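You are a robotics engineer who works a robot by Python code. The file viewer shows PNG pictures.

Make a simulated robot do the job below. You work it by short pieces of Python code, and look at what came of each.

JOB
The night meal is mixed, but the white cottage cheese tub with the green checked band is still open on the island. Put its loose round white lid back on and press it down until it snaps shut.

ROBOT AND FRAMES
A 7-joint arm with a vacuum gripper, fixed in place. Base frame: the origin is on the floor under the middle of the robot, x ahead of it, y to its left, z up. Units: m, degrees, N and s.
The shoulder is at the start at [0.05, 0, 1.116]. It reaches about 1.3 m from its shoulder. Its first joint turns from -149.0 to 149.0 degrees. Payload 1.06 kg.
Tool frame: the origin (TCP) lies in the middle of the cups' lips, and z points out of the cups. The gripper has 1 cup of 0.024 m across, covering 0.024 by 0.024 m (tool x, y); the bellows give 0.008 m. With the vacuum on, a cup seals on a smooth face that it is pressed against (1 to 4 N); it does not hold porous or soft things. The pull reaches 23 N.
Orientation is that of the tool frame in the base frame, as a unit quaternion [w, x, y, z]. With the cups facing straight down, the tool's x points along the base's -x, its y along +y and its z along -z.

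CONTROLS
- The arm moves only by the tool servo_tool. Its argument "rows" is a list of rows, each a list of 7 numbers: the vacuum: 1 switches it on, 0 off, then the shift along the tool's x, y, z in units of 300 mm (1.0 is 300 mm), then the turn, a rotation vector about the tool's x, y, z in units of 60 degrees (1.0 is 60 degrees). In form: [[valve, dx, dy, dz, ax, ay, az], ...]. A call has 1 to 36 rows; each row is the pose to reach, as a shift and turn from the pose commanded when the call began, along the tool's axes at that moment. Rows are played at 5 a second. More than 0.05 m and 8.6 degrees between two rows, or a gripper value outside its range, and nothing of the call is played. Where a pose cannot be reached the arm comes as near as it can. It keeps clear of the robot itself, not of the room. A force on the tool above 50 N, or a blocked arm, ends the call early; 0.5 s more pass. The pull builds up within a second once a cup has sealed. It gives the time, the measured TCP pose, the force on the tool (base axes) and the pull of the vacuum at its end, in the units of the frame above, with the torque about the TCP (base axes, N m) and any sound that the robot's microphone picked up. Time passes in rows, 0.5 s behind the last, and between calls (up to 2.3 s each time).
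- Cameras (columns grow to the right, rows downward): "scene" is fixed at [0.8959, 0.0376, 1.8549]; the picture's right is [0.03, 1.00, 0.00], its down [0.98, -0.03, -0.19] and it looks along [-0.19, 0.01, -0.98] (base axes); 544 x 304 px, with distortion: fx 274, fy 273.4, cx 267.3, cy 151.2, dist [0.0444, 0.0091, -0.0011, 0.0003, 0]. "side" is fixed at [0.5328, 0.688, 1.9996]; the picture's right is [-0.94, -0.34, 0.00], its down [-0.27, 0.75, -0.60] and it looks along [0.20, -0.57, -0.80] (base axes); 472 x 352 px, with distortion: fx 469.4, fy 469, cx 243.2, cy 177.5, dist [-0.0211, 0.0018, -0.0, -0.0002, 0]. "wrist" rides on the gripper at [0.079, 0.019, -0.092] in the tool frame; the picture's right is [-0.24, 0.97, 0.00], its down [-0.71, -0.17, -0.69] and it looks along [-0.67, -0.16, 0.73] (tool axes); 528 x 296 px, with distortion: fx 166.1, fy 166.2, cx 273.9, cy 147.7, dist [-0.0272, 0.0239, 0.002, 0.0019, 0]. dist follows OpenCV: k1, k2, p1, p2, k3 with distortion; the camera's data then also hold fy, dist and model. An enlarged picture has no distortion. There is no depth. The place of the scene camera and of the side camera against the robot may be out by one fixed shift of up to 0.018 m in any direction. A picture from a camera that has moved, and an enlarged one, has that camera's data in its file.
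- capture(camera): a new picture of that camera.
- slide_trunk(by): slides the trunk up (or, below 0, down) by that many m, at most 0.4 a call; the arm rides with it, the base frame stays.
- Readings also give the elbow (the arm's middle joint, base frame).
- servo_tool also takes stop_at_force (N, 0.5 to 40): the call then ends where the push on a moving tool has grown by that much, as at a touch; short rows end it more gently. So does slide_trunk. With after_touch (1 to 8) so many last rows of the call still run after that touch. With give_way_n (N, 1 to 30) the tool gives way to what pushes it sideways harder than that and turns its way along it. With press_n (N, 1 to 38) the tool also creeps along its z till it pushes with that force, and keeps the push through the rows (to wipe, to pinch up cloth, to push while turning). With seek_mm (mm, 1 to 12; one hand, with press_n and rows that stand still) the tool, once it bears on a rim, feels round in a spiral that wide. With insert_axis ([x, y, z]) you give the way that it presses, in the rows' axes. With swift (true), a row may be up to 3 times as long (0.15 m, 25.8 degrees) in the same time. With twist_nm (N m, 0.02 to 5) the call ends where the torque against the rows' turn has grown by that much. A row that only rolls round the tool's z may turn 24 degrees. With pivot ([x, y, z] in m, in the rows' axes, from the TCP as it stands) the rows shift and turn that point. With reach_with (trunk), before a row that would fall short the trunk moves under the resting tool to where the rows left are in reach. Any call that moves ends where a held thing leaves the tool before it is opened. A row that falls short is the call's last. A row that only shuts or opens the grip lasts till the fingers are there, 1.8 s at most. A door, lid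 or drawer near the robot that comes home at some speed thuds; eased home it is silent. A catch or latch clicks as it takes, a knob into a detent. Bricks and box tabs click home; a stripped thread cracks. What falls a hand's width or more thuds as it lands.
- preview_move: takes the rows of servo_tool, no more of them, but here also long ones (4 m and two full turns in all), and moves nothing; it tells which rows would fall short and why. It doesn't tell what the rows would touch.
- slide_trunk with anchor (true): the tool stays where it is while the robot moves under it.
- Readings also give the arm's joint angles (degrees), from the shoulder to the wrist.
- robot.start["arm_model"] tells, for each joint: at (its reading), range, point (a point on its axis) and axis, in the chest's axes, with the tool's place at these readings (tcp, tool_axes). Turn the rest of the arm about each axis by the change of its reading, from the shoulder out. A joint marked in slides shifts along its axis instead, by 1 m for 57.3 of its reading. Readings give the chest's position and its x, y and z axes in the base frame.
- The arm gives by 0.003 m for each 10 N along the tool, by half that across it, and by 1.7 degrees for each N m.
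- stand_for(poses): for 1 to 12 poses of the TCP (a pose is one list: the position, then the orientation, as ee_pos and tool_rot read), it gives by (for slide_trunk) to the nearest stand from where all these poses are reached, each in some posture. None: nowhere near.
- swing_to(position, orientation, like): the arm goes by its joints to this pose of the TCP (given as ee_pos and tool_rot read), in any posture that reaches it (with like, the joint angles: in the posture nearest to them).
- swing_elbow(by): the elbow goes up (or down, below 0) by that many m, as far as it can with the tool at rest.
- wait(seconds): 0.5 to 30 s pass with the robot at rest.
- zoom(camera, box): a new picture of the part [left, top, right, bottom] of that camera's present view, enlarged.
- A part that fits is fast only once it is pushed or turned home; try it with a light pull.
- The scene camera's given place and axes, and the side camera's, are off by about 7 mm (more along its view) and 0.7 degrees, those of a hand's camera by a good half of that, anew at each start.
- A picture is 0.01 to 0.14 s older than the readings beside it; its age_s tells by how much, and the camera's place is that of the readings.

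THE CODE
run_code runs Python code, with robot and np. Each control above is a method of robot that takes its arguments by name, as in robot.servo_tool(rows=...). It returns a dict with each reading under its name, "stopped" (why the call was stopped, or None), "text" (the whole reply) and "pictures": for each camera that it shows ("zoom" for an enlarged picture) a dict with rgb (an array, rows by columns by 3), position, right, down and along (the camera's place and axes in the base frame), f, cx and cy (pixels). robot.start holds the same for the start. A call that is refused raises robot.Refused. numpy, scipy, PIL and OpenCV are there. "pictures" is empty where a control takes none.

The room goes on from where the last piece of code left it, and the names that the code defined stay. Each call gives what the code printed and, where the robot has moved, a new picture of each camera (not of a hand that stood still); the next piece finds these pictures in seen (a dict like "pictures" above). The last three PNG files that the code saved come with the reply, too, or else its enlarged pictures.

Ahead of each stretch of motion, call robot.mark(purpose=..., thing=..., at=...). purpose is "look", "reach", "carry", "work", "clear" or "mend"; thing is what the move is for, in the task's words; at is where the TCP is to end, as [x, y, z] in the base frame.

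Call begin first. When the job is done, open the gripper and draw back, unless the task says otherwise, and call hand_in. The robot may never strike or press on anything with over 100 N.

Request:
begin()

```text
The code runs in /workdir/runs/start0.
t: 0.0
ee_pos: [0.6039, 0.3111, 1.2169]
tool_rot: [0.0, 0.0, 1.0, 0.0]
ft_force: [-0.6, -0.6, 0.4]
moment: [0.0, 0.0, 0.03]
pull: 0.0
joint angles: [-29.2, 114.9, 6.3, 6.3, 0.0, -114.9, 29.2]
elbow: [0.5242, 0.269, 1.3682]
trunk travel left (down, up): [-0.611, 0.099]
chest position: [0.0004, -0.0001, 1.1142]
chest axes: [[1.0, -0.0002, 0.0], [0.0002, 1.0, -0.0001], [0.0, 0.0001, 1.0]]
at 0 s; pictures: scene, wrist, side
```

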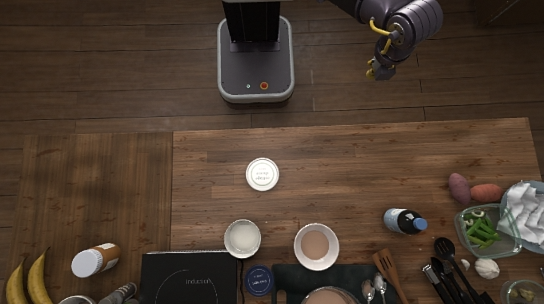

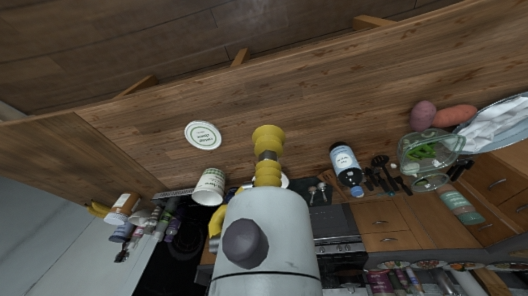

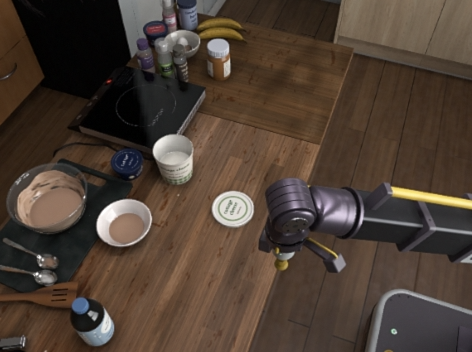

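```python
import cv2, json
from PIL import Image
print({k:v for k,v in robot.start.items() if k not in('pictures',)})
for k,p in robot.start['pictures'].items():
    print(k,{a:b for a,b in p.items() if a!='rgb'})
Z={}
for name,cam,box in [('sc_lid','scene',[232,144,292,204]),('sc_tub','scene',[212,208,272,268]),('si_lid','side',[198,175,268,245]),('si_tub','side',[140,125,210,195]),('wr_lid','wrist',[175,105,235,165]),('wr_tub','wrist',[180,158,240,218])]:
    r=robot.zoom(camera=cam,box=box)
    p=r['pictures']['zoom']; Z[name]=p
    print(name,p['rgb'].shape,{a:b for a,b in p.items() if a!='rgb'})
def sv(a,n): Image.fromarray(np.asarray(a,np.uint8)).save(n)
for c in['sc','si','wr']: sv(np.hstack([Z[c+'_lid']['rgb'],Z[c+'_tub']['rgb']]),c+'.png')
```

```text
{'stopped': None, 'text': 't: 0.0\nee_pos: [0.6039, 0.3111, 1.2169]\ntool_rot: [0.0, 0.0, 1.0, 0.0]\nft_force: [-0.6, -0.6, 0.4]\nmoment: [0.0, 0.0, 0.03]\npull: 0.0\njoint angles: [-29.2, 114.9, 6.3, 6.3, 0.0, -114.9, 29.2]\nelbow: [0.5242, 0.269, 1.3682]\ntrunk travel left (down, up): [-0.611, 0.099]\nchest position: [0.0004, -0.0001, 1.1142]\nchest axes: [[1.0, -0.0002, 0.0], [0.0002, 1.0, -0.0001], [0.0, 0.0001, 1.0]]', 't': 0.0, 'ee_pos': [0.6039, 0.3111, 1.2169], 'tool_rot': [0.0, 0.0, 1.0, 0.0], 'ft_force': [-0.6, -0.6, 0.4], 'moment': [0.0, 0.0, 0.03], 'pull': 0.0, 'joint angles': [-29.2, 114.9, 6.3, 6.3, 0.0, -114.9, 29.2], 'elbow': [0.5242, 0.269, 1.3682], 'trunk travel left (down, up)': [-0.611, 0.099], 'chest position': [0.0004, -0.0001, 1.1142], 'chest axes': [[1.0, -0.0002, 0.0], [0.0002, 1.0, -0.0001], [0.0, 0.0001, 1.0]], 'arm_model': {'at': [-29.21, 114.85, 6.3, 6.3, 0.0, -114.85, 29.23], 'range': [[-147.0, 147.0], [38.0, 138.0], [0.0, 18.0], [0.0, 18.0], [-164.0, 164.0], [-115.0, 115.0], [-172.0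, 172.0]], 'point': [[0.05, -0.0001, -0.1299], [0.05, -0.0001, 0.0001], [0.4222, 0.208, 0.1976], [0.5252, 0.2656, 0.2523], [0.5252, 0.2656, 0.2523], [0.6044, 0.3099, 0.2943], [0.6044, 0.3099, 0.2293]], 'axis': [[0.0, 0.0001, -1.0], [0.4881, -0.8728, -0.0001], [0.792, 0.4428, 0.4204], [0.792, 0.4428, 0.4204], [0.792, 0.4428, 0.4204], [0.4881, -0.8728, -0.0001], [0.0001, 0.0001, -1.0]], 'slides': [False, False, True, True, False, False, False], 'tcp': [0.6044, 0.3099, 0.1013], 'tool_axes': [[-1.0, 0.0002, -0.0001], [0.0002, 1.0, 0.0001], [0.0001, 0.0001, -1.0]]}}
scene {'position': array([0.8959, 0.0376, 1.8549]), 'right': array([0.0335, 0.9994, 0.    ]), 'down': array([ 0.9808, -0.0328, -0.1922]), 'along': array([-0.1921,  0.0064, -0.9814]), 'f': 274.0, 'cx': 267.3, 'cy': 151.2, 'fy': 273.4, 'dist': array([ 0.0444,  0.0091, -0.0011,  0.0003,  0.    ]), 'model': 'radial', 'age_s': 0.075}
wrist {'position': array([0.5261, 0.3276, 1.3083]), 'right': array([2.347e-01, 9.721e-01, 1.000e-04]), 'down': array([ 0.7082, -0.1711,  0.6849]), 'along': array([ 0.6658, -0.1608, -0.7286]), 'f': 166.1, 'cx': 273.9, 'cy': 147.7, 'fy': 166.2, 'dist': array([-0.0272,  0.0239,  0.002 ,  0.0019,  0.    ]), 'model': 'radial', 'age_s': 0.028}
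side {'position': array([0.5328, 0.688 , 1.9996]), 'right': array([-0.9405, -0.3397,  0.    ]), 'down': array([-0.2715,  0.7518, -0.6009]), 'along': array([ 0.2041, -0.5652, -0.7993]), 'f': 469.4, 'cx': 243.2, 'cy': 177.5, 'fy': 469.0, 'dist': array([-0.0211,  0.0018, -0.    , -0.0002,  0.    ]), 'model': 'radial', 'age_s': 0.063}
sc_lid (307, 544, 3) {'position': array([0.8959, 0.0376, 1.8549]), 'right': array([0.0335, 0.9994, 0.    ]), 'down': array([ 0.9808, -0.0328, -0.1922]), 'along': array([-0.1921,  0.0064, -0.9814]), 'f': 1401.5, 'cx': 299.1, 'cy': 36.9, 'age_s': 0.075}
sc_tub (307, 544, 3) {'position': array([0.8959, 0.0376, 1.8549]), 'right': array([0.0335, 0.9994, 0.    ]), 'down': array([ 0.9808, -0.0328, -0.1922]), 'along': array([-0.1921,  0.0064, -0.9814]), 'f': 1416.5, 'cx': 402.3, 'cy': -293.8, 'age_s': 0.075}
si_lid (351, 472, 3) {'position': array([0.5328, 0.688 , 1.9996]), 'right': array([-0.9405, -0.3397,  0.    ]), 'down': array([-0.2715,  0.7518, -0.6009]), 'along': array([ 0.2041, -0.5652, -0.7993]), 'f': 2348.0, 'cx': 286.8, 'cy': 12.3, 'age_s': 0.063}
si_tub (351, 472, 3) {'position': array([0.5328, 0.688 , 1.9996]), 'right': array([-0.9405, -0.3397,  0.    ]), 'down': array([-0.2715,  0.7518, -0.6009]), 'along': array([ 0.2041, -0.5652, -0.7993]), 'f': 2348.0, 'cx': 577.4, 'cy': 263.0, 'age_s': 0.063}
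wr_lid (296, 528, 3) {'position': array([0.5261, 0.3276, 1.3083]), 'right': array([2.347e-01, 9.721e-01, 1.000e-04]), 'down': array([ 0.7082, -0.1711,  0.6849]), 'along': array([ 0.6658, -0.1608, -0.7286]), 'f': 811.1, 'cx': 603.4, 'cy': 211.4, 'age_s': 0.028}
wr_tub (296, 528, 3) {'position': array([0.5261, 0.3276, 1.3083]), 'right': array([2.347e-01, 9.721e-01, 1.000e-04]), 'down': array([ 0.7082, -0.1711,  0.6849]), 'along': array([ 0.6658, -0.1608, -0.7286]), 'f': 814.4, 'cx': 579.7, 'cy': -50.4, 'age_s': 0.028}
at 0 s; pictures: sc.png, si.png, wr.png
```

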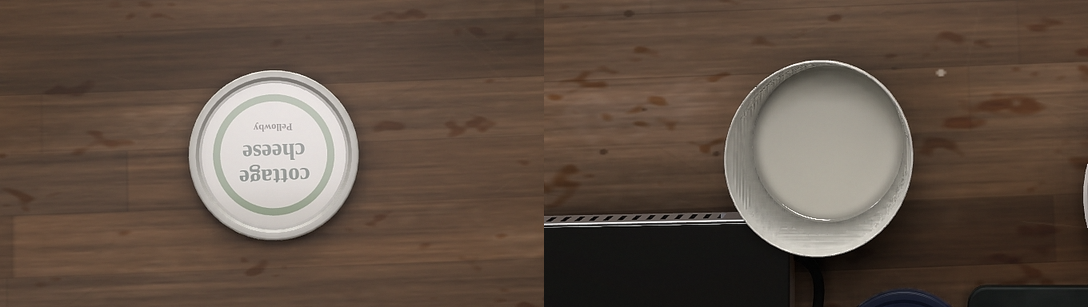

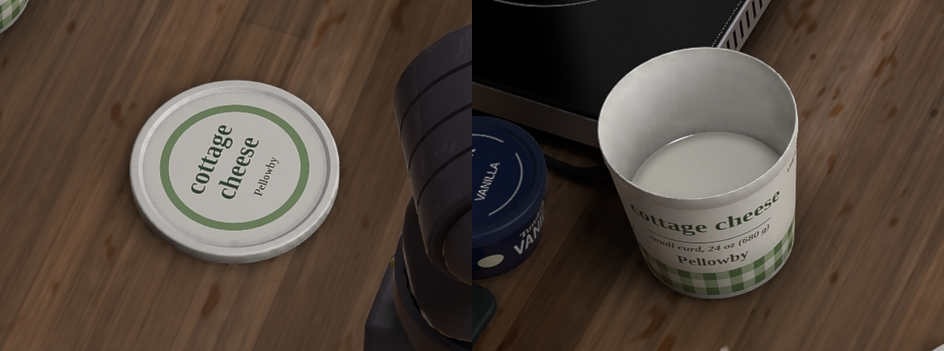

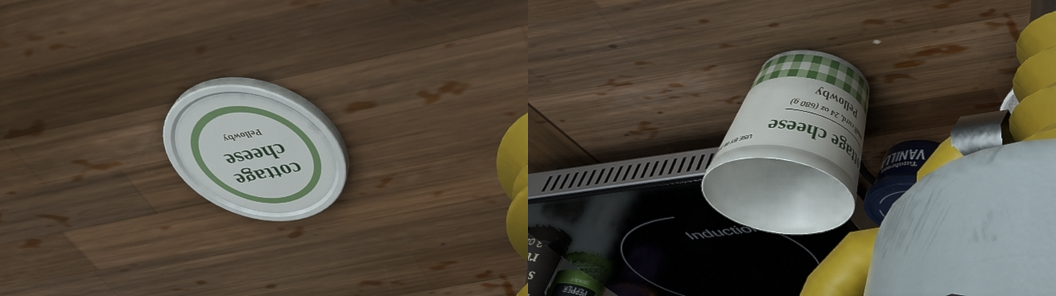

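```python
from scipy.optimize import least_squares
from scipy.ndimage import map_coordinates, gaussian_filter
from scipy.spatial.transform import Rotation as Rot
def ray(p,u,v):
    d=p['along']+p['right']*(u-p['cx'])/p['f']+p['down']*(v-p['cy'])/p.get('fy',p['f']); return d/np.linalg.norm(d)
def proj(p,X):
    d=np.atleast_2d(X)-p['position']; z=d@p['along']; x=d@p['right']/z; y=d@p['down']/z
    if 'dist' in p:
        k1,k2,p1,p2,k3=p['dist']; r2=x*x+y*y; s=1+k1*r2+k2*r2**2+k3*r2**3
        x,y=x*s+2*p1*x*y+p2*(r2+2*x*x), y*s+p1*(r2+2*y*y)+2*p2*x*y
    return np.c_[p['cx']+p['f']*x,p['cy']+p.get('fy',p['f'])*y]
def tri(obs):
    A=np.zeros((3,3));b=np.zeros(3)
    for p,u,v in obs:
        d=ray(p,u,v);M=np.eye(3)-np.outer(d,d);A+=M;b+=M@p['position']
    X=np.linalg.solve(A,b)
    return X,[np.round(np.linalg.norm(np.cross(X-p['position'],ray(p,u,v))),4) for p,u,v in obs]
def onz(p,u,v,z):
    d=ray(p,u,v); return p['position']+d*(z-p['position'][2])/d[2]
L=[(Z['sc_lid'],273.5,155),(Z['si_lid'],235.5,167),(Z['wr_lid'],256,155)]
T=[(Z['sc_tub'],818.5-544,158),(Z['si_tub'],698-472,124),(Z['wr_tub'],779-528,197)]
for O in(L,T):
    print(tri(O),tri(O[:2]),tri(O[1:]),tri([O[0],O[2]]),sep='\n')
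    X=tri(O)[0]
    print([onz(*o,X[2]) for o in O])
X=tri(L)[0];print(np.linalg.norm(onz(Z['sc_lid'],189,155,X[2])-onz(Z['sc_lid'],358,155,X[2])))
X=tri(T)[0];print(np.linalg.norm(onz(Z['sc_tub'],724-544,158,X[2])-onz(Z['sc_tub'],913-544,158,X[2])))
r=robot.zoom(camera='wrist',box=[200,100,340,220]); sv(r['pictures']['zoom']['rgb'],'a.png')
r=robot.zoom(camera='side',box=[230,165,370,285]); sv(r['pictures']['zoom']['rgb'],'b.png')
r=robot.zoom(camera='scene',box=[340,10,440,90]); sv(r['pictures']['zoom']['rgb'],'c.png')
```

```text
(array([0.79685591, 0.02652921, 0.90344706]), [np.float64(0.0066), np.float64(0.0061), np.float64(0.0051)])
(array([0.79641696, 0.02646588, 0.91262393]), [np.float64(0.0052), np.float64(0.0052)])
(array([0.80805701, 0.01554562, 0.88437876]), [np.float64(0.0028), np.float64(0.0028)])
(array([0.79393517, 0.02714554, 0.90093019]), [np.float64(0.0048), np.float64(0.0048)])
[array([0.79092791, 0.02365706, 0.90344706]), array([0.80296747, 0.02389167, 0.90344706]), array([0.79522998, 0.03279548, 0.90344706])]
(array([ 0.99802886, -0.038754  ,  0.99942068]), [np.float64(0.0056), np.float64(0.0072), np.float64(0.0048)])
(array([ 0.99504418, -0.03626885,  1.01268511]), [np.float64(0.0046), np.float64(0.0046)])
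(array([ 1.01147553, -0.04919252,  0.98754938]), [np.float64(0.0029), np.float64(0.0029)])
(array([ 0.99480506, -0.03733244,  0.99662678]), [np.float64(0.0033), np.float64(0.0033)])
[array([ 0.99247344, -0.03971039,  0.99942068]), array([ 1.0054713 , -0.04389361,  0.99942068]), array([ 0.99258793, -0.03144372,  0.99942068])]
0.11500305280086233
0.10946549197305637
at 0 s; pictures: a.png, b.png, c.png
```

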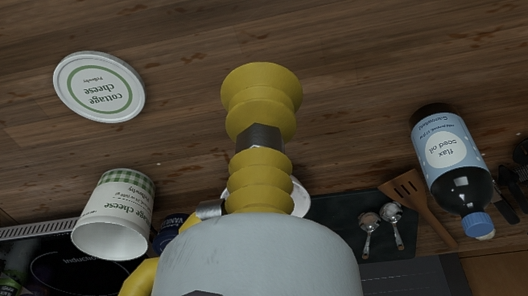

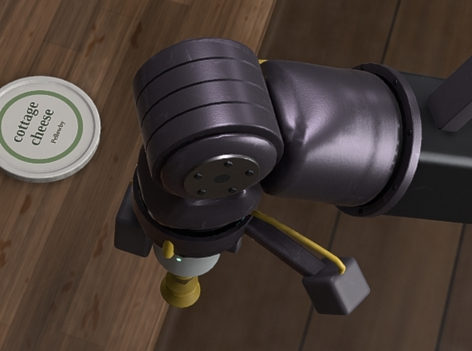

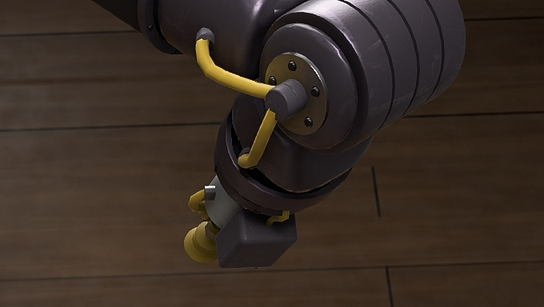

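```python
SZ={'scene':(544,304),'side':(472,352),'wrist':(528,296)}
def zm(cam,u,v,k=6):
    W,H=SZ[cam]; w,h=W/k,H/k
    l=int(round(np.clip(u-w/2,0,W-w))); t=int(round(np.clip(v-h/2,0,H-h)))
    return robot.zoom(camera=cam,box=[l,t,min(W,int(round(l+w))),min(H,int(round(t+h)))])['pictures']['zoom']
S0=robot.start['pictures']
tcp0=np.array(robot.start['ee_pos'])
for cam,c in[('scene','sc'),('side','si'),('wrist','wr')]:
    u,v=proj(S0[cam],tcp0)[0]; Z[c+'_cup']=zm(cam,u,v)
Z['si_lid6']=zm('side',233,209);Z['si_tub6']=zm('side',173,160)
def up(p,k=2): return cv2.resize(np.asarray(p['rgb'],np.uint8),None,fx=k,fy=k,interpolation=cv2.INTER_CUBIC)
def circ(C,r,n=180,N=None,a0=0,a1=360):
    a=np.radians(np.linspace(a0,a1,n,endpoint=False)); P=np.c_[r*np.cos(a),r*np.sin(a),0*a]
    if N is not None: P=P@N.T
    return np.asarray(C)+P
def draw(im,pts,k=2,col=(255,0,0)):
    for u,v in pts:
        if np.isfinite(u) and abs(u)<5000 and abs(v)<5000: cv2.circle(im,(int(round(((u+.5)*k-.5)*16)),int(round(((v+.5)*k-.5)*16))),14,col,-1,cv2.LINE_AA,4)
    return im
ims=[]
for c in['sc','si','wr']:
    p=Z[c+'_cup']; im=draw(up(p),proj(p,circ(tcp0,.012,36))); h,w=im.shape[:2]; ims.append(im[h//2-280:h//2+280,w//2-280:w//2+280])
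sv(np.hstack(ims),'a.png'); sv(up(Z['si_lid6'],3),'b.png'); sv(up(Z['si_tub6'],3),'c.png')
```

```text
at 0 s; pictures: a.png, b.png, c.png
```

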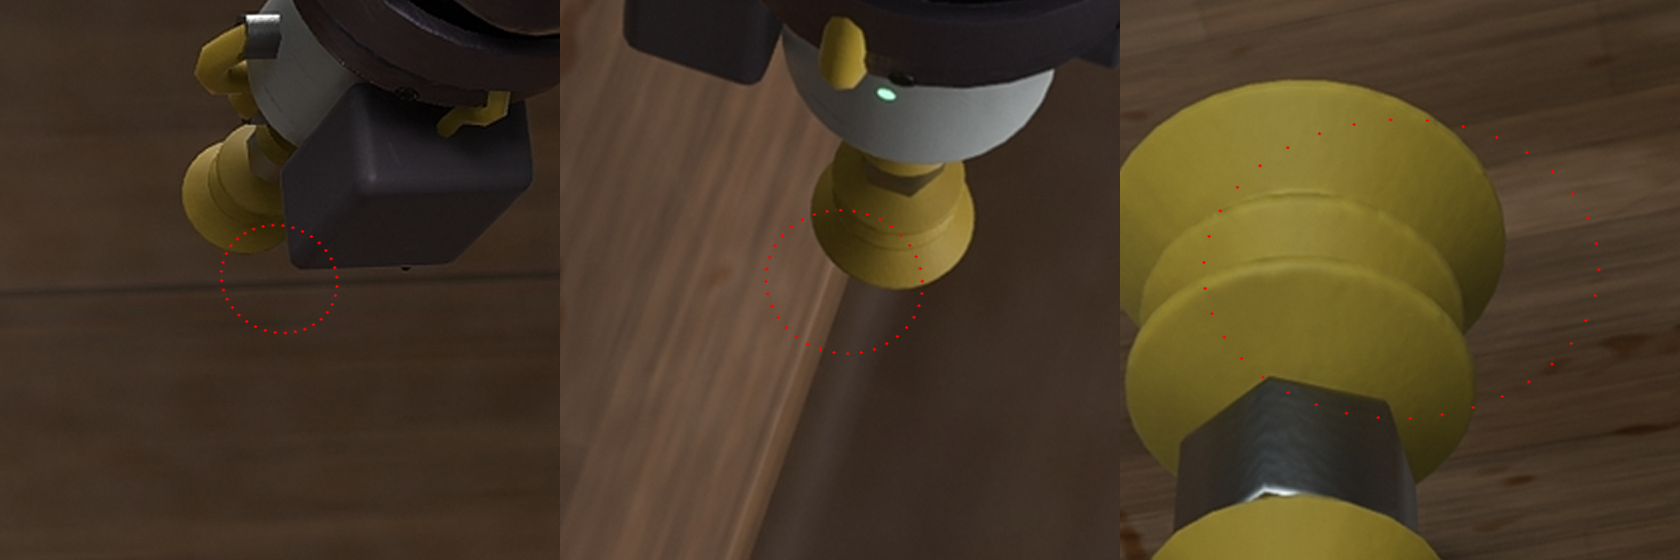

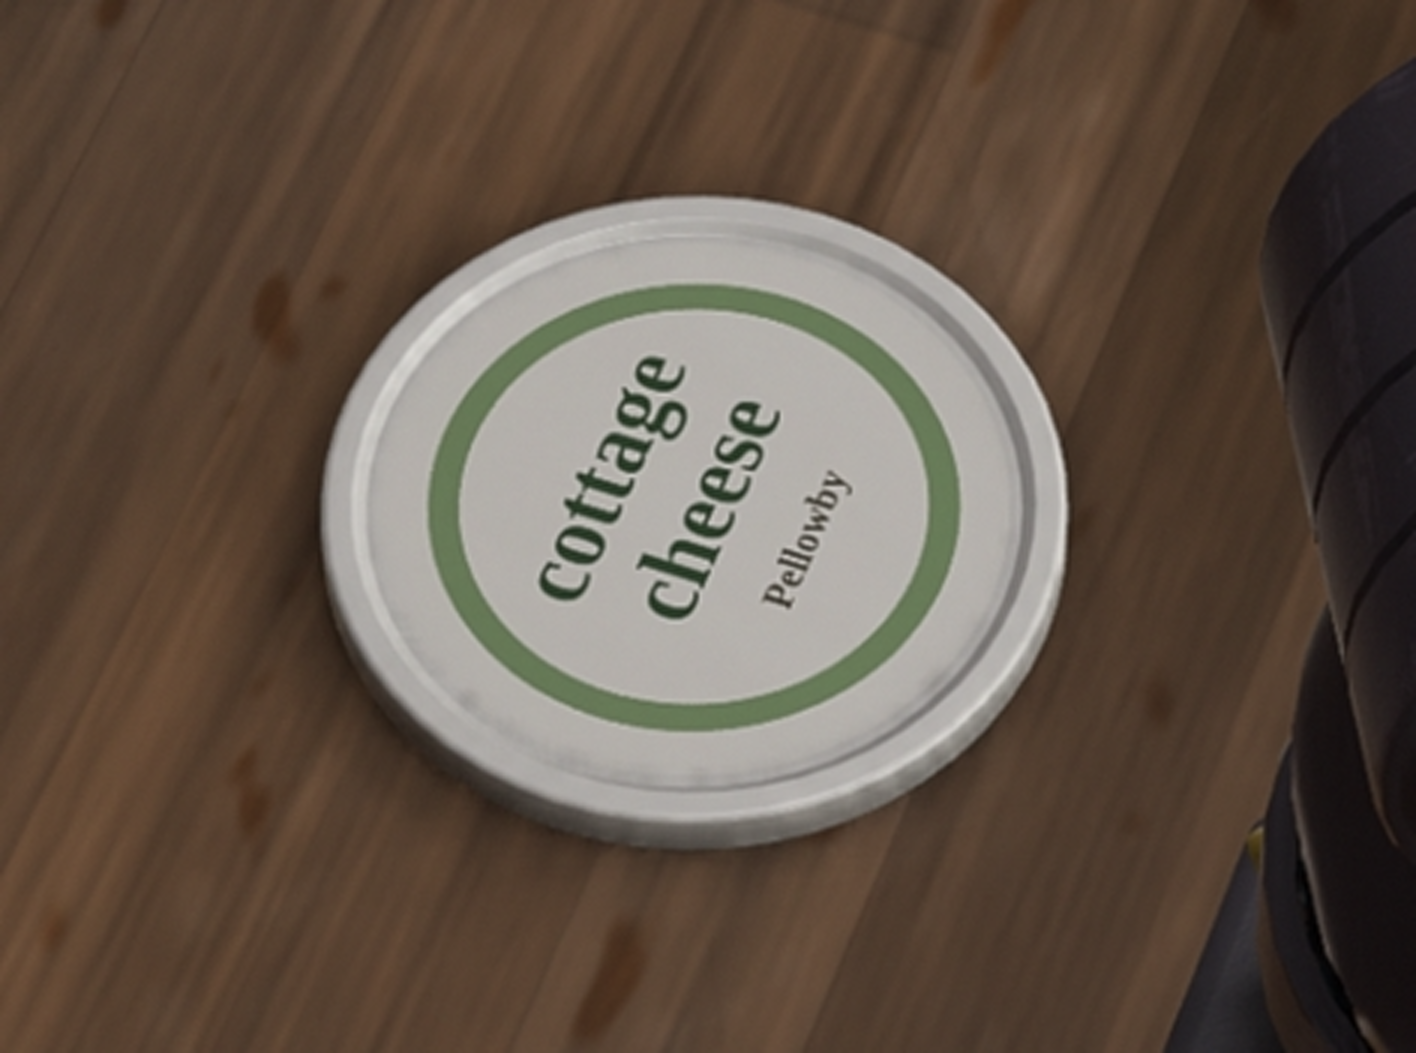

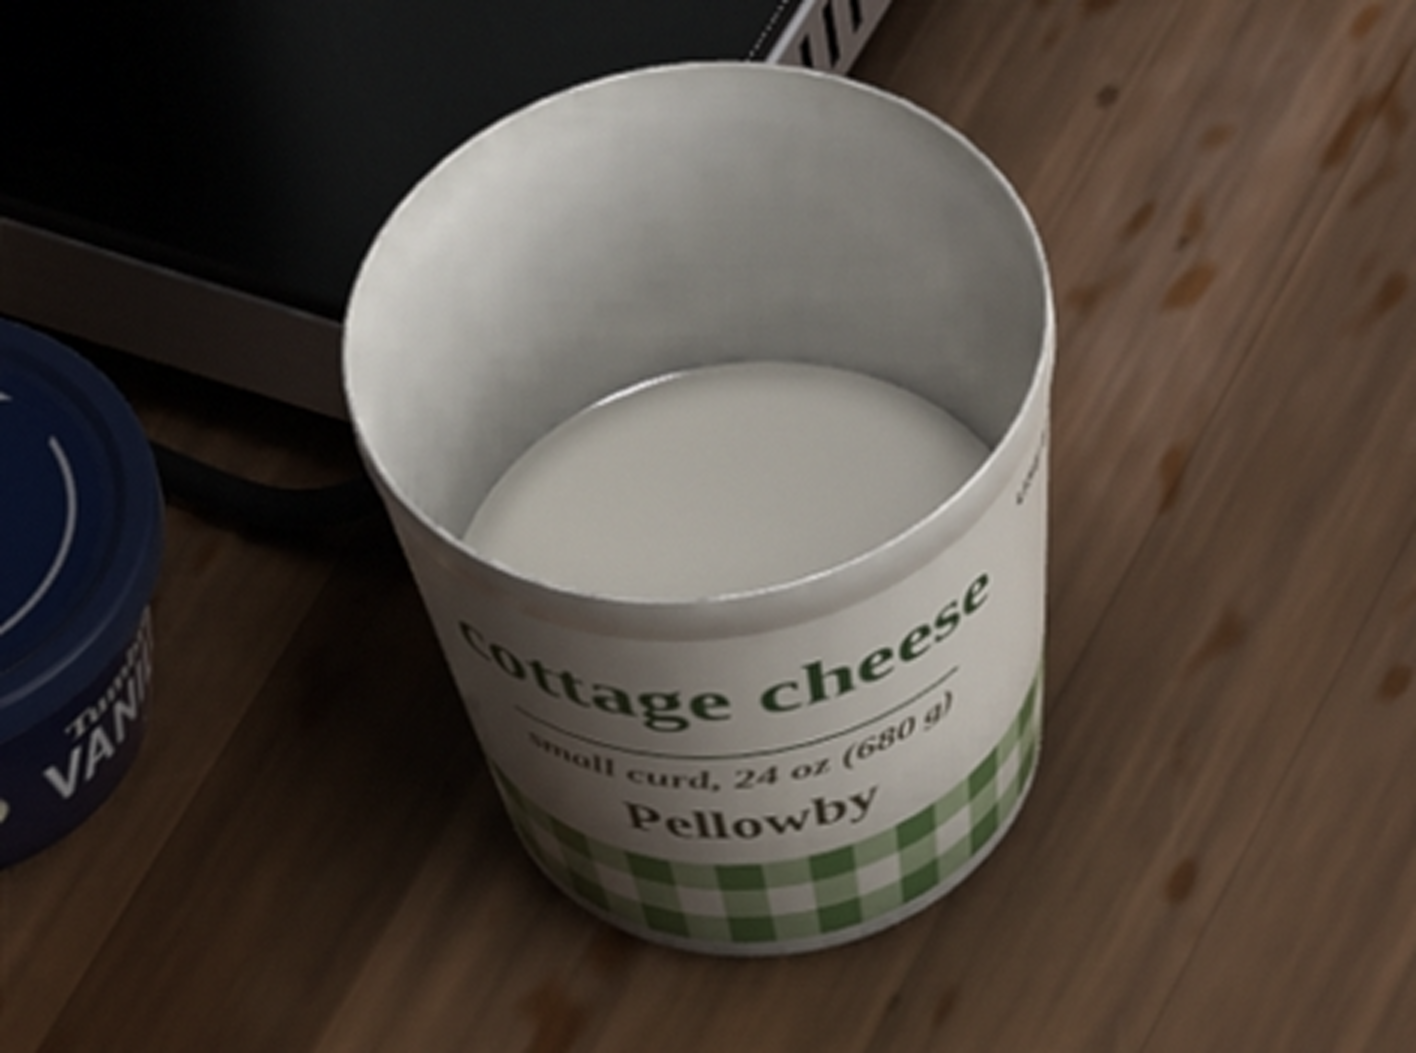

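```python
def chan(p,kind):
    a=np.asarray(p['rgb'],float)
    if kind=='gray': g=a.mean(2)
    elif kind=='blue': g=a[...,2]
    elif kind=='yel': g=a[...,1]-a[...,2]
    return gaussian_filter(g,0.7)
def edges(p,C,r,kind,sign,w=5,thr=3,n=180,N=None,a0=0,a1=360):
    g=chan(p,kind); P=proj(p,circ(C,r,n,N,a0,a1)); Q=proj(p,circ(C,r,n,N,a0+.1,a1+.1)); O=proj(p,circ(C,r*1.01,n,N,a0,a1))
    t=Q-P; t/=np.linalg.norm(t,axis=1)[:,None]; nr=np.c_[t[:,1],-t[:,0]]; nr*=np.sign((nr*(O-P)).sum(1))[:,None]
    s=np.arange(-w,w+.01,.1); out=[]; H,W=g.shape
    for a,b in zip(P,nr):
        q=a+s[:,None]*b
        if q.min()<2 or q[:,0].max()>W-3 or q[:,1].max()>H-3: continue
        f=lambda q: map_coordinates(g,[q[:,1],q[:,0]],order=1)
        d=gaussian_filter(sign*(f(q+.5*b)-f(q-.5*b)),3,mode='nearest'); i=d.argmax()
        if d[i]>thr and 0<i<len(s)-1: out.append(q[i])
    return np.array(out).reshape(-1,2)
def back(p,pts,C,nv=np.array([0,0,1.])):
    d=p['along']+np.outer((pts[:,0]-p['cx'])/p['f'],p['right'])+np.outer((pts[:,1]-p['cy'])/p['f'],p['down'])
    return p['position']+d*(((C-p['position'])@nv)/(d@nv))[:,None]
def fitc(p,C,r,kind,sign,ws=(8,4,2),thr=3,fixr=False,**kw):
    C=np.array(C,float)
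    for w in ws:
        e=edges(p,C,r,kind,sign,w,thr,**kw); B=back(p,e,C)[:,:2]
        f=lambda x:(np.linalg.norm(B-x[:2],axis=1)-(r if fixr else x[2]))*1000
        s=least_squares(f,[C[0],C[1],r],loss='cauchy',f_scale=.25,x_scale=1e-3); res=f(s.x); C[:2]=s.x[:2]
        if not fixr: r=s.x[2]
    k=np.abs(res)<0.5
    return C,r,e[k],res[k].std()
OBS=[]; ims=[]
def add(cam,p,name,C,r,kind,sign,pose=None,**kw):
    C,r,e,sd=fitc(p,C,r,kind,sign,**kw); print(cam,name,C.round(4),round(r,5),len(e),round(sd,3))
    OBS.append(dict(cam=cam,p=p,name=name,e=e,pose=pose)); return C,r,e
pose0=(tcp0,np.array(robot.start['tool_rot']))
def crop(im,e,k=2,s=250):
    c=(e.min(0)+e.max(0))/2*k; return cv2.getRectSubPix(im,(2*s,2*s),(float(c[0]),float(c[1])))
row=[]
for cam,p,uv in[('scene',Z['sc_lid'],(273.5,155)),('side',Z['si_lid6'],(231,169)),('wrist',Z['wr_lid'],(256,155))]:
    C=onz(p,*uv,.903)
    C,r,e1=add(cam,p,'ringo',C,.0412,'blue',1,ws=(5,3,2)); C,r,e2=add(cam,p,'ringi',C,r*.885,'blue',-1,ws=(3,2))
    row.append(crop(draw(up(p),np.r_[e1,e2]),e1))
ims.append(np.hstack(row));row=[]
for cam,p,uv,aa in[('scene',Z['sc_tub'],(274.5,158),(0,360)),('side',Z['si_tub6'],(232,110),(215,390)),('wrist',Z['wr_tub'],(251,197),(240,400))]:
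    C=onz(p,*uv,1.0)
    C,r,e1=add(cam,p,'rim',C,.0548,'blue',-1,a0=aa[0],a1=aa[1],ws=(6,3,2))
    row.append(crop(draw(up(p),e1),e1))
ims.append(np.hstack(row));row=[]
for cam,p,duv,aa in[('scene',Z['sc_cup'],(-17,-43),(190,350)),('side',Z['si_cup'],(26,-32),(0,200)),('wrist',Z['wr_cup'],(-49,-19),(80,255))]:
    uv=proj(p,tcp0)[0]+duv; C=onz(p,*uv,tcp0[2])
    C,r,e1=add(cam,p,'cup',C,.0125,'yel',-1,pose=pose0,a0=aa[0],a1=aa[1],ws=(8,4,2),n=60,thr=2)
    row.append(crop(draw(up(p),e1),e1))
ims.append(np.hstack(row)); sv(np.vstack(ims),'a.png')
```

```text
scene ringo [0.7901 0.0235 0.903 ] 0.04134 180 0.07
scene ringi [0.7901 0.0235 0.903 ] 0.03645 180 0.063
side ringo [0.8041 0.0232 0.903 ] 0.04165 180 0.072
side ringi [0.8041 0.0232 0.903 ] 0.03677 180 0.067
wrist ringo [0.7969 0.032  0.903 ] 0.0404 180 0.158
wrist ringi [0.7969 0.032  0.903 ] 0.03571 180 0.163
scene rim [ 0.9916 -0.0398  1.    ] 0.05468 180 0.097
side rim [ 1.0067 -0.0457  1.    ] 0.05534 179 0.093
wrist rim [ 0.9934 -0.0326  1.    ] 0.05328 177 0.197
scene cup [0.5854 0.3056 1.2169] 0.01287 59 0.061
side cup [0.6001 0.2977 1.2169] 0.01254 60 0.08
wrist cup [0.5999 0.3061 1.2169] 0.01197 60 0.033
at 0 s; pictures: a.png
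```

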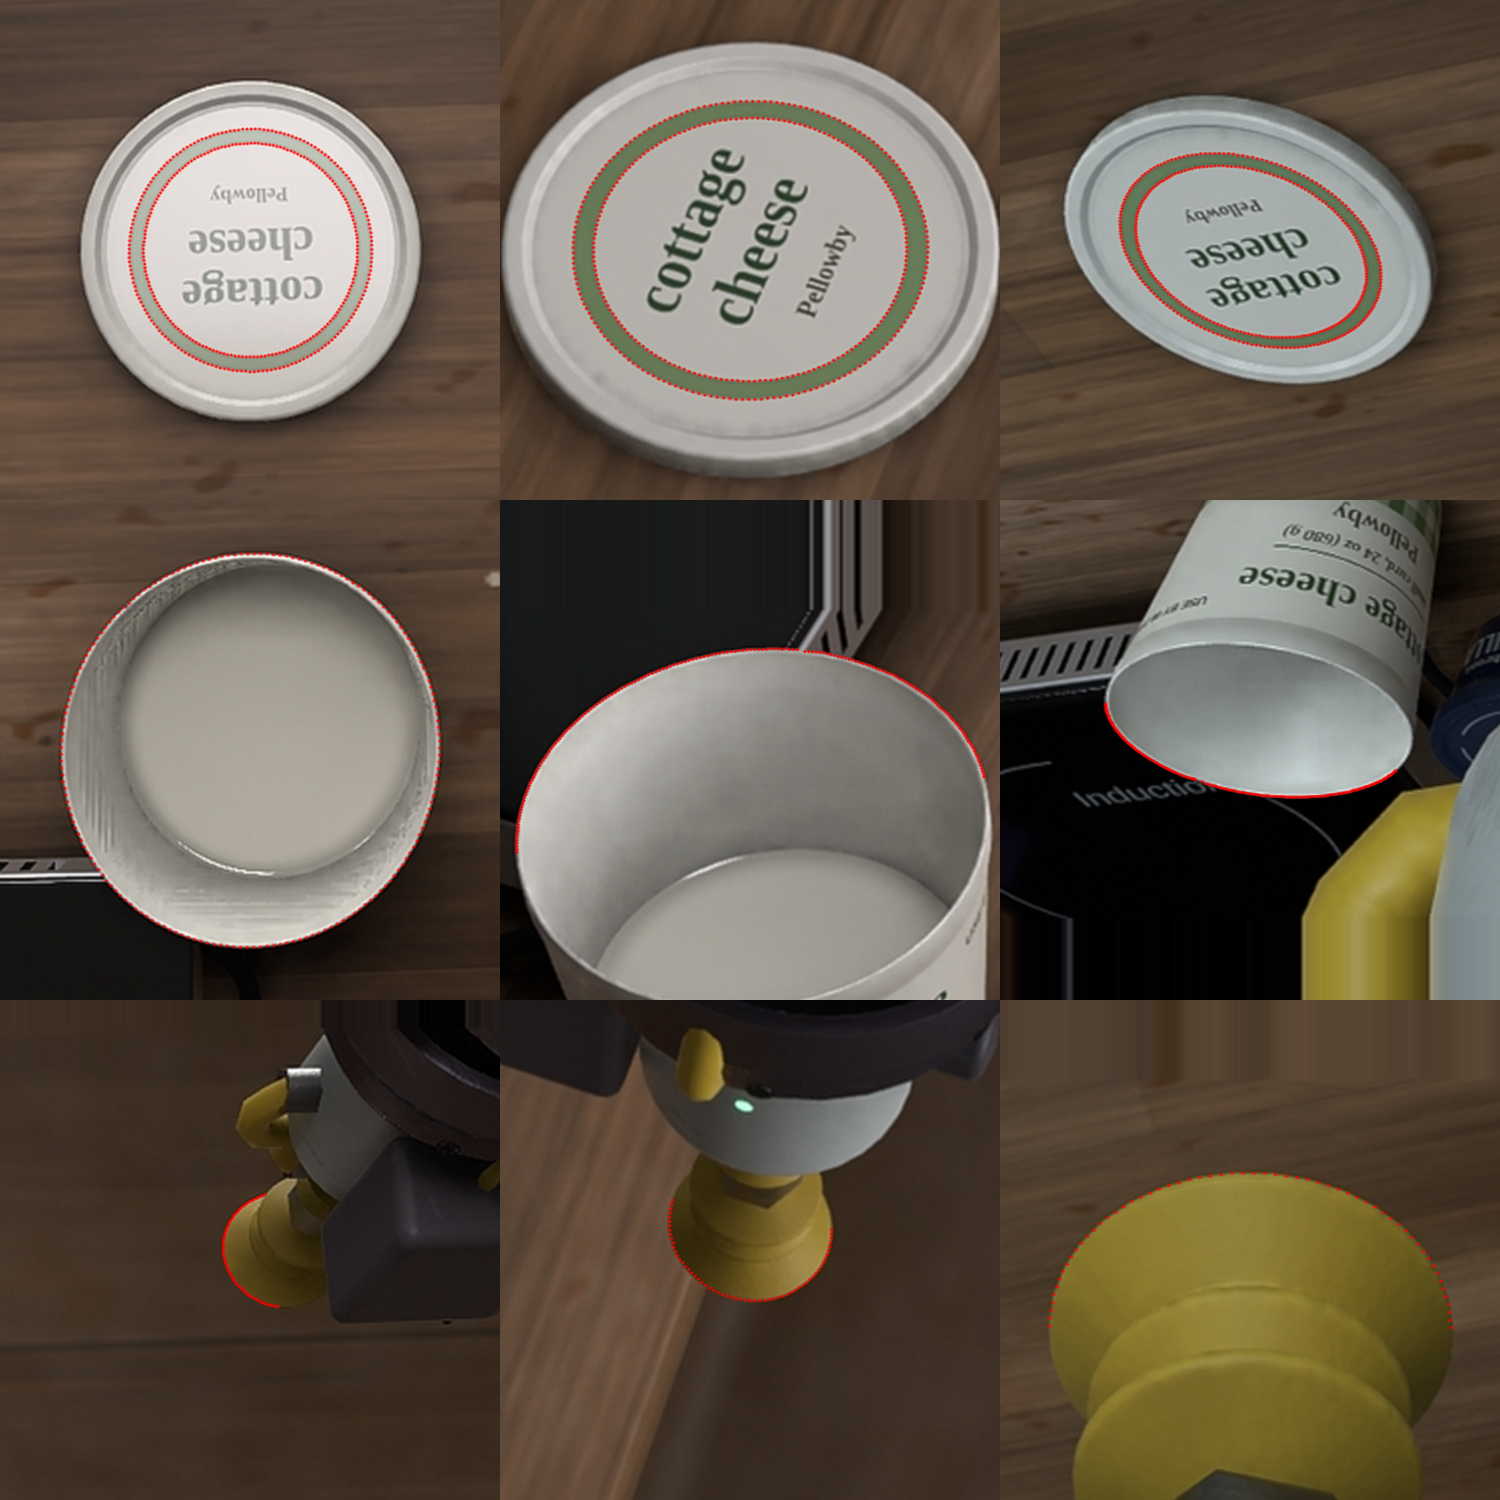

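```python
def qR(q): return Rot.from_quat([q[1],q[2],q[3],q[0]]).as_matrix()
def corr(p,d):
    A=np.c_[p['right'],p['down'],p['along']]; B=A@Rot.from_rotvec(d[3:6]).as_matrix()
    q=dict(p); q['position']=p['position']+A@d[:3]; q['right'],q['down'],q['along']=B.T; return q
PAR={'scene':(np.zeros(6),np.r_[[.012]*3,[.012]*3]),'side':(np.zeros(6),np.r_[[.012]*3,[.012]*3]),'wrist':(np.zeros(6),np.r_[[.004]*3,[.008]*3]),
 'lid':(np.array([.8,.03,.903]),np.ones(3)*.1),'tub':(np.array([1.,-.035,1.]),np.ones(3)*.1),'rad':(np.array([.041,.0362,.0545,.012]),np.array([.01,.01,.01,.0004])),'cupz':(np.zeros(1),np.array([.0005]))}
def geom(o,V):
    n=o['name']; up_=np.array([0,0,1.])
    if n=='ringo': return V['lid'],V['rad'][0],up_
    if n=='ringi': return V['lid'],V['rad'][1],up_
    if n=='rim': return V['tub'],V['rad'][2],up_
    if n=='cup': return o['pose'][0]+up_*V['cupz'][0],V['rad'][3],-qR(o['pose'][1])[:,2]
EXTRA=[]
def solve(verbose=True):
    keys=list(PAR); x0=np.concatenate([PAR[k][0] for k in keys]); sg=np.concatenate([PAR[k][1] for k in keys])
    def un(x):
        V={};i=0
        for k in keys: n=len(PAR[k][0]);V[k]=x[i:i+n];i+=n
        return V
    def one(o,V):
        p=corr(o['p'],V[o['cam']]); C,r,nv=geom(o,V); pix=np.linalg.norm(C-p['position'])/p['f']
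        return (np.linalg.norm(back(p,o['e'],C,nv)-C,axis=1)-r),pix
    V0=un(x0); W=[1/(np.hypot(one(o,V0)[1]*.3,.00008)*np.sqrt(max(1,len(o['e'])/12))) for o in OBS]
    def f(x):
        V=un(x); return np.concatenate([(x-x0)/sg]+[one(o,V)[0]*w for o,w in zip(OBS,W)]+[np.atleast_1d(g(V)) for g in EXTRA])
    s=least_squares(f,x0,x_scale=1e-3); V=un(s.x); SD=un(np.sqrt(np.diag(np.linalg.inv(s.jac.T@s.jac))))
    if verbose:
        for k in keys: print(k,V[k].round(4),SD[k].round(4))
        print('cost',s.cost,[(o['cam'],o['name'],round(float(np.sqrt((one(o,V)[0]**2).mean())*1000),2)) for o in OBS])
    return V
V=solve()
R0=np.diag([-1.,1,-1]); cmd=tcp0.copy()
def mkrows(pts,valve): return [[valve,*(R0.T@(np.asarray(q)-cmd)/.3).tolist(),0,0,0] for q in pts]
print(robot.preview_move(rows=mkrows([V['lid']+[0,0,.05],V['lid'],V['lid']+[0.03,0,.13],V['tub']+[0,0,.04],V['tub']+[0,0,-.02]],0))['text'])
```

```text
scene [ 0.0076  0.0022  0.0047 -0.0172  0.0029  0.0047] [0.0036 0.0032 0.0065 0.0032 0.003  0.0055]
side [-0.0097  0.0083  0.0065 -0.0041  0.0022 -0.005 ] [0.0027 0.0022 0.0081 0.0018 0.0037 0.0046]
wrist [ 0.0048  0.0026 -0.0022  0.0029  0.0094  0.0048] [0.0005 0.0004 0.0013 0.002  0.004  0.0043]
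lid [0.8075 0.0327 0.8905] [0.0026 0.003  0.0035]
tub [ 1.0083 -0.0322  0.9907] [0.0044 0.004  0.0027]
rad [0.0415 0.0367 0.0551 0.0124] [0.0004 0.0004 0.0006 0.0001]
cupz [-0.] [0.0005]
cost 17.33291648940631 [('scene', 'ringo', 0.07), ('scene', 'ringi', 0.07), ('side', 'ringo', 0.05), ('side', 'ringi', 0.05), ('wrist', 'ringo', 0.08), ('wrist', 'ringi', 0.07), ('scene', 'rim', 0.11), ('side', 'rim', 0.07), ('wrist', 'rim', 0.15), ('scene', 'cup', 0.07), ('side', 'cup', 0.07), ('wrist', 'cup', 0.02)]
every row is in reach
at 0 s; pictures: scene, wrist, side
```

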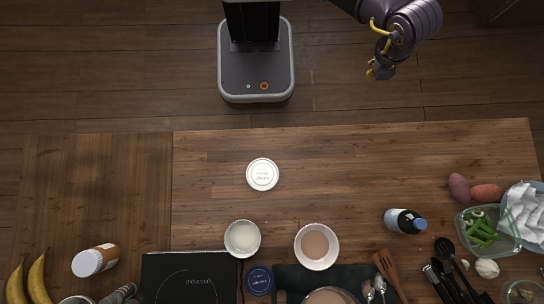

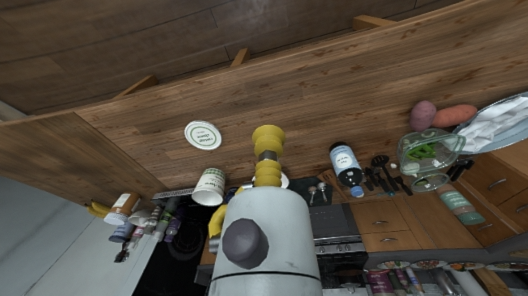

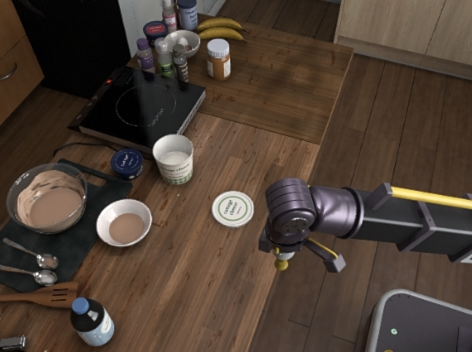

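```python
def bez(P,n):
    P=np.array(P,float); t=np.linspace(0,1,400)[:,None]
    B=(1-t)**3*P[0]+3*t*(1-t)**2*P[1]+3*t*t*(1-t)*P[2]+t**3*P[3]
    s=np.r_[0,np.cumsum(np.linalg.norm(np.diff(B,axis=0),axis=1))]
    u=np.arange(1,n+1)/n; u=(3*u*u-2*u**3)*s[-1]
    return np.c_[[np.interp(u,s,B[:,i]) for i in range(3)]].T
def go(pts,valve,**kw):
    global cmd,last
    last=robot.servo_tool(rows=mkrows(pts,valve),**kw); print(last['text'])
    cmd=np.array(pts[-1],float) if last['stopped'] is None else np.array(last['ee_pos'])
    return last
g=np.array([.807,.0325,.93])
pts=bez([cmd,cmd+[.08,-.11,-.07],g+[0,0,.12],g],18); print(np.linalg.norm(np.diff(np.vstack([cmd,pts]),axis=0),axis=1).max())
robot.mark(purpose='reach',thing='loose round white lid',at=V['lid'].round(4).tolist())
r=go(pts,0)
```

```text
0.03869396184401831
t: 4.2
ee_pos: [0.8063, 0.0313, 0.9303]
tool_rot: [0.0, 0.0, 1.0, 0.0]
ft_force: [0.7, 0.2, -0.5]
moment: [0.02, 0.0, 0.0]
pull: 0.1
joint angles: [-2.4, 90.6, 7.9, 7.9, 0.0, -90.6, 2.4]
elbow: [0.7078, 0.0263, 1.1254]
joints allow a turn about the tool's z of: [170.0, -170.0]
trunk travel left (down, up): [-0.611, 0.099]
chest position: [0.0005, -0.0001, 1.1142]
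chest axes: [[1.0, 0.0, -0.0001], [0.0, 1.0, -0.0001], [0.0001, 0.0001, 1.0]]
at 4 s; pictures: scene, wrist, side
```

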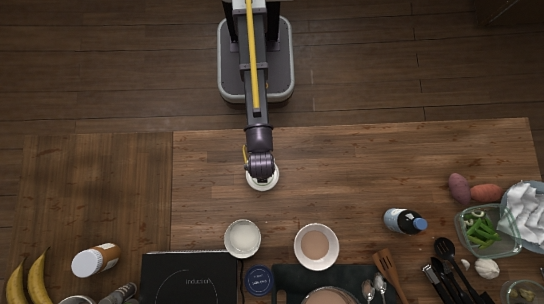

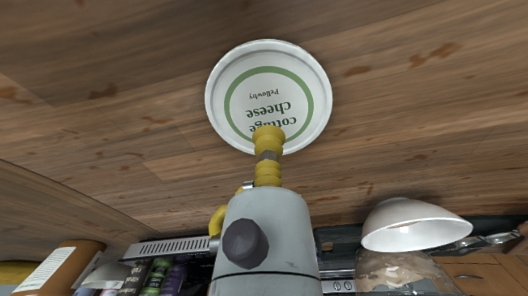

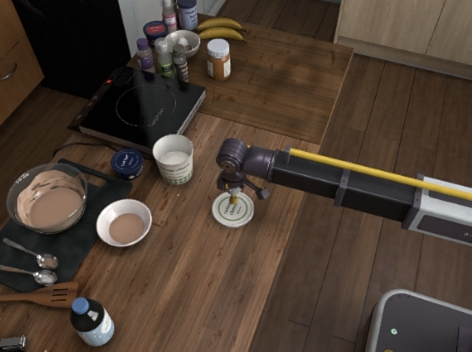

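```python
pose1=(np.array(last['ee_pos']),np.array(last['tool_rot']))
def add2(cam,p,name,C,r,kind,sign,pose=None,**kw):
    C,r,e,sd=fitc(corr(p,V[cam]),C,r,kind,sign,**kw); print(cam,name,C.round(4),round(r,5),len(e),round(sd,3))
    OBS.append(dict(cam=cam,p=p,name=name,e=e,pose=pose)); return C,r,e
pw=robot.zoom(camera='wrist',box=[200,35,340,160])['pictures']['zoom']; ps=zm('side',233,203)
print({a:b for a,b in pw.items() if a!='rgb'})
C,r_,e1=add2('wrist',pw,'ringo',V['lid'],V['rad'][0],'blue',1,a0=25,a1=305,ws=(10,4,2))
C,r_,e2=add2('wrist',pw,'ringi',C,r_*.883,'blue',-1,a0=25,a1=305,ws=(4,2))
C,r_,e3=add2('side',ps,'cup',pose1[0],.0124,'yel',-1,pose=pose1,a0=15,a1=210,ws=(8,4,2),n=60,thr=2)
sv(draw(up(pw),np.r_[e1,e2]),'a.png'); sv(draw(up(ps),e3),'b.png')
V=solve()
```

```text
{'position': array([0.7267, 0.0482, 1.0211]), 'right': array([2.327e-01, 9.726e-01, 8.000e-04]), 'down': array([ 0.7081, -0.17  ,  0.6853]), 'along': array([ 0.6666, -0.1589, -0.7283]), 'f': 388.8, 'cx': 273.8, 'cy': 267.3, 'age_s': 0.022}
wrist ringo [0.8061 0.031  0.8905] 0.0408 180 0.037
wrist ringi [0.8061 0.031  0.8905] 0.03602 180 0.035
side cup [0.8047 0.0325 0.9303] 0.01217 60 0.116
scene [ 0.1117 -0.0806  0.0303 -0.1106 -0.1044  0.0409] [0.0021 0.0019 0.0017 0.0024 0.0024 0.0011]
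side [-0.0017  0.0166  0.0246  0.002  -0.0046  0.0011] [0.0008 0.0009 0.0014 0.0006 0.0006 0.0019]
wrist [0.005  0.0024 0.0007 0.0016 0.0066 0.0083] [0.     0.0004 0.0004 0.0011 0.0002 0.0019]
lid [0.8094 0.0299 0.8868] [0.0001 0.0001 0.0005]
tub [ 1.004  -0.0298  0.9914] [0.0004 0.0004 0.0007]
rad [0.0414 0.0366 0.0568 0.0122] [0.     0.     0.0001 0.    ]
cupz [0.] [0.0005]
cost 4442.176590295051 [('scene', 'ringo', 0.28), ('scene', 'ringi', 0.23), ('side', 'ringo', 0.32), ('side', 'ringi', 0.3), ('wrist', 'ringo', 0.35), ('wrist', 'ringi', 0.36), ('scene', 'rim', 0.95), ('side', 'rim', 1.04), ('wrist', 'rim', 0.78), ('scene', 'cup', 3.84), ('side', 'cup', 0.13), ('wrist', 'cup', 0.19), ('wrist', 'ringo', 0.32), ('wrist', 'ringi', 0.3), ('side', 'cup', 0.79)]
at 4 s; pictures: a.png, b.png
```

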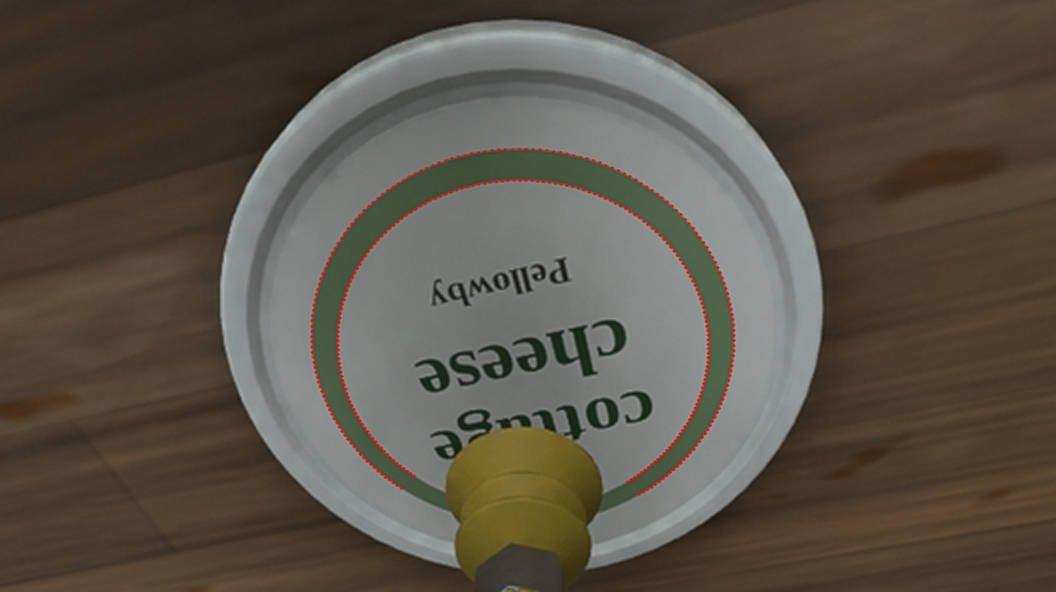

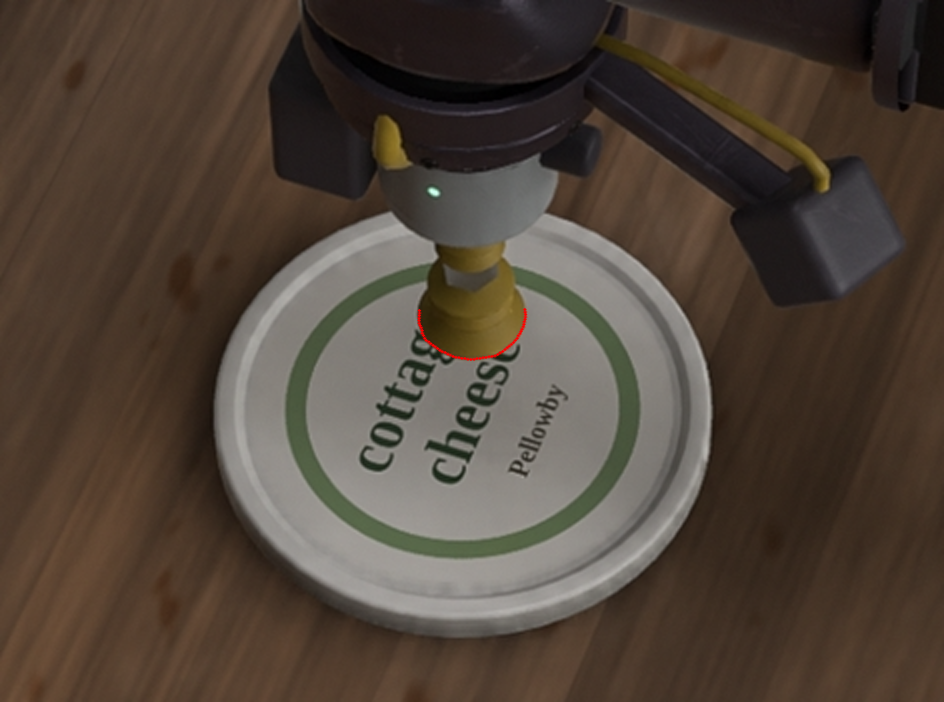

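```python
Vinit={'scene':np.array([0.0076,0.0022,0.0047,-0.0172,0.0029,0.0047]),'side':np.array([-0.0097,0.0083,0.0065,-0.0041,0.0022,-0.005]),'wrist':np.array([0.0048,0.0026,-0.0022,0.0029,0.0094,0.0048]),'lid':np.array([.8075,.0327,.8905]),'tub':np.array([1.0083,-.0322,.9907])}
PAR['P0']=(pose0[0],np.ones(3)*.0007); PAR['P1']=((pose1[0]+cmd)/2,np.ones(3)*.0006)
for i,o in enumerate(OBS): o['P']='P0' if i<12 else 'P1'
WOFF=np.array([-.0787,.0167,.0911]); WA={k:S0['wrist'][k] for k in('right','down','along')}
PAR['rP0']=(np.zeros(3),np.ones(3)*.0015);PAR['rP1']=(np.zeros(3),np.ones(3)*.0015)
PAR['bias']=(np.zeros(2),np.ones(2)*.5)
def camof(o,V):
    p=o['p']
    if o['cam']=='wrist':
        Rr=Rot.from_rotvec(V['r'+o['P']]).as_matrix()
        p=dict(p); p['position']=V[o['P']]+Rr@WOFF; p.update({k:Rr@v for k,v in WA.items()})
    return corr(p,V[o['cam']])
def geom(o,V):
    n=o['name']; up_=np.array([0,0,1.])
    if n=='ringo': return V['lid'],V['rad'][0],up_,0
    if n=='ringi': return V['lid'],V['rad'][1],up_,0
    if n=='rim': return V['tub'],V['rad'][2],up_,V['bias'][0]
    if n=='cup': return V[o['P']]+up_*V['cupz'][0],V['rad'][3],up_,V['bias'][1]
    if n in('hringo','hringi'):
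        h=V['h'+o['P']]; nv=np.array([h[3],h[4],1.]); return V[o['P']]+h[:3],V['rad'][0 if n=='hringo' else 1],nv/np.linalg.norm(nv),0
def solve(Vi):
    keys=list(PAR); x0=np.concatenate([PAR[k][0] for k in keys]); sg=np.concatenate([PAR[k][1] for k in keys]); xi=np.concatenate([Vi.get(k,PAR[k][0]) for k in keys])
    def un(x):
        V={};i=0
        for k in keys: n=len(PAR[k][0]);V[k]=x[i:i+n];i+=n
        return V
    def one(o,V):
        p=camof(o,V); C,r,nv,b=geom(o,V); pix=np.linalg.norm(C-p['position'])/p['f']
        return (np.linalg.norm(back(p,o['e'],C,nv)-C,axis=1)-r-b*pix),pix
    V0=un(xi); W=[1/(np.hypot(one(o,V0)[1]*.3,.00008)*np.sqrt(max(1,len(o['e'])/12))) for o in OBS]
    def f(x):
        V=un(x); return np.concatenate([(x-x0)/sg]+[one(o,V)[0]*w for o,w in zip(OBS,W)]+[np.atleast_1d(g(V)) for g in EXTRA])
    s=least_squares(f,xi,x_scale=1e-3); V=un(s.x); SD=un(np.sqrt(np.diag(np.linalg.inv(s.jac.T@s.jac))))
    for k in keys: print(k,V[k].round(4),SD[k].round(4))
    print('cost',s.cost,[(o['cam'],o['name'],round(float(np.sqrt((one(o,V)[0]**2).mean())*1000),2)) for o in OBS])
    return V
np.set_printoptions(suppress=True)
V=solve(Vinit)
```

```text
scene [ 0.0083  0.0008 -0.0006 -0.0211 -0.0001  0.0039] [0.0027 0.0027 0.0021 0.0029 0.0028 0.0026]
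side [-0.0088  0.0072  0.001  -0.004   0.0002 -0.0062] [0.0017 0.0016 0.0027 0.0013 0.0016 0.0027]
wrist [ 0.0047  0.0034 -0.0018  0.0034  0.0106  0.004 ] [0.0003 0.0004 0.0005 0.0019 0.0022 0.0028]
lid [0.8101 0.0305 0.8872] [0.0006 0.0006 0.0008]
tub [ 1.0125 -0.0346  0.9882] [0.001  0.001  0.0009]
rad [0.0419 0.037  0.0556 0.0125] [0.0001 0.0001 0.0003 0.0001]
cupz [-0.0001] [0.0005]
P0 [0.604  0.311  1.2169] [0.0007 0.0006 0.0006]
P1 [0.8066 0.0319 0.9302] [0.0006 0.0006 0.0006]
rP0 [-0.0009 -0.0003  0.    ] [0.0013 0.0014 0.0015]
rP1 [0.0012 0.0004 0.0001] [0.0013 0.0014 0.0015]
bias [ 0.1639 -0.2507] [0.4184 0.2075]
cost 27.096371554261168 [('scene', 'ringo', 0.07), ('scene', 'ringi', 0.07), ('side', 'ringo', 0.05), ('side', 'ringi', 0.05), ('wrist', 'ringo', 0.09), ('wrist', 'ringi', 0.07), ('scene', 'rim', 0.13), ('side', 'rim', 0.09), ('wrist', 'rim', 0.16), ('scene', 'cup', 0.09), ('side', 'cup', 0.08), ('wrist', 'cup', 0.03), ('wrist', 'ringo', 0.05), ('wrist', 'ringi', 0.05), ('side', 'cup', 0.13)]
at 4 s; pictures: none, as the robot has not moved
```

```python
x,y=.8103,.0309
pts=[[.8085,.0318,.9252],[.8098,.0311,.9204]]+[[x,y,z] for z in[.9155,.9106,.9057,.9008,.896,.892,.889,.887,.8855,.884,.8825,.881,.8795,.878]]
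robot.mark(purpose='reach',thing='loose round white lid',at=[x,y,.886])
r=go(pts,1,stop_at_force=2.5); print(r['stopped'])
```

```text
t: 6.8
ee_pos: [0.8097, 0.0307, 0.8893]
tool_rot: [0.0, 0.0, 1.0, 0.0]
ft_force: [0.1, 0.0, 0.5]
moment: [0.01, -0.01, -0.01]
pull: 22.8
joint angles: [-2.2, 87.5, 8.1, 8.1, 0.0, -87.5, 2.3]
elbow: [0.711, 0.0256, 1.0877]
joints allow a turn about the tool's z of: [170.0, -170.0]
trunk travel left (down, up): [-0.611, 0.099]
chest position: [0.0004, -0.0001, 1.1141]
chest axes: [[1.0, 0.0, 0.0], [0.0, 1.0, -0.0001], [0.0, 0.0001, 1.0]]
stopped in row 11: the force on the tool changed by as much as was asked; the commanded pose now lies on the row's line, as far along as the tool got
stopped in row 11: the force on the tool changed by as much as was asked; the commanded pose now lies on the row's line, as far along as the tool got
at 7 s; pictures: scene, wrist, side
```

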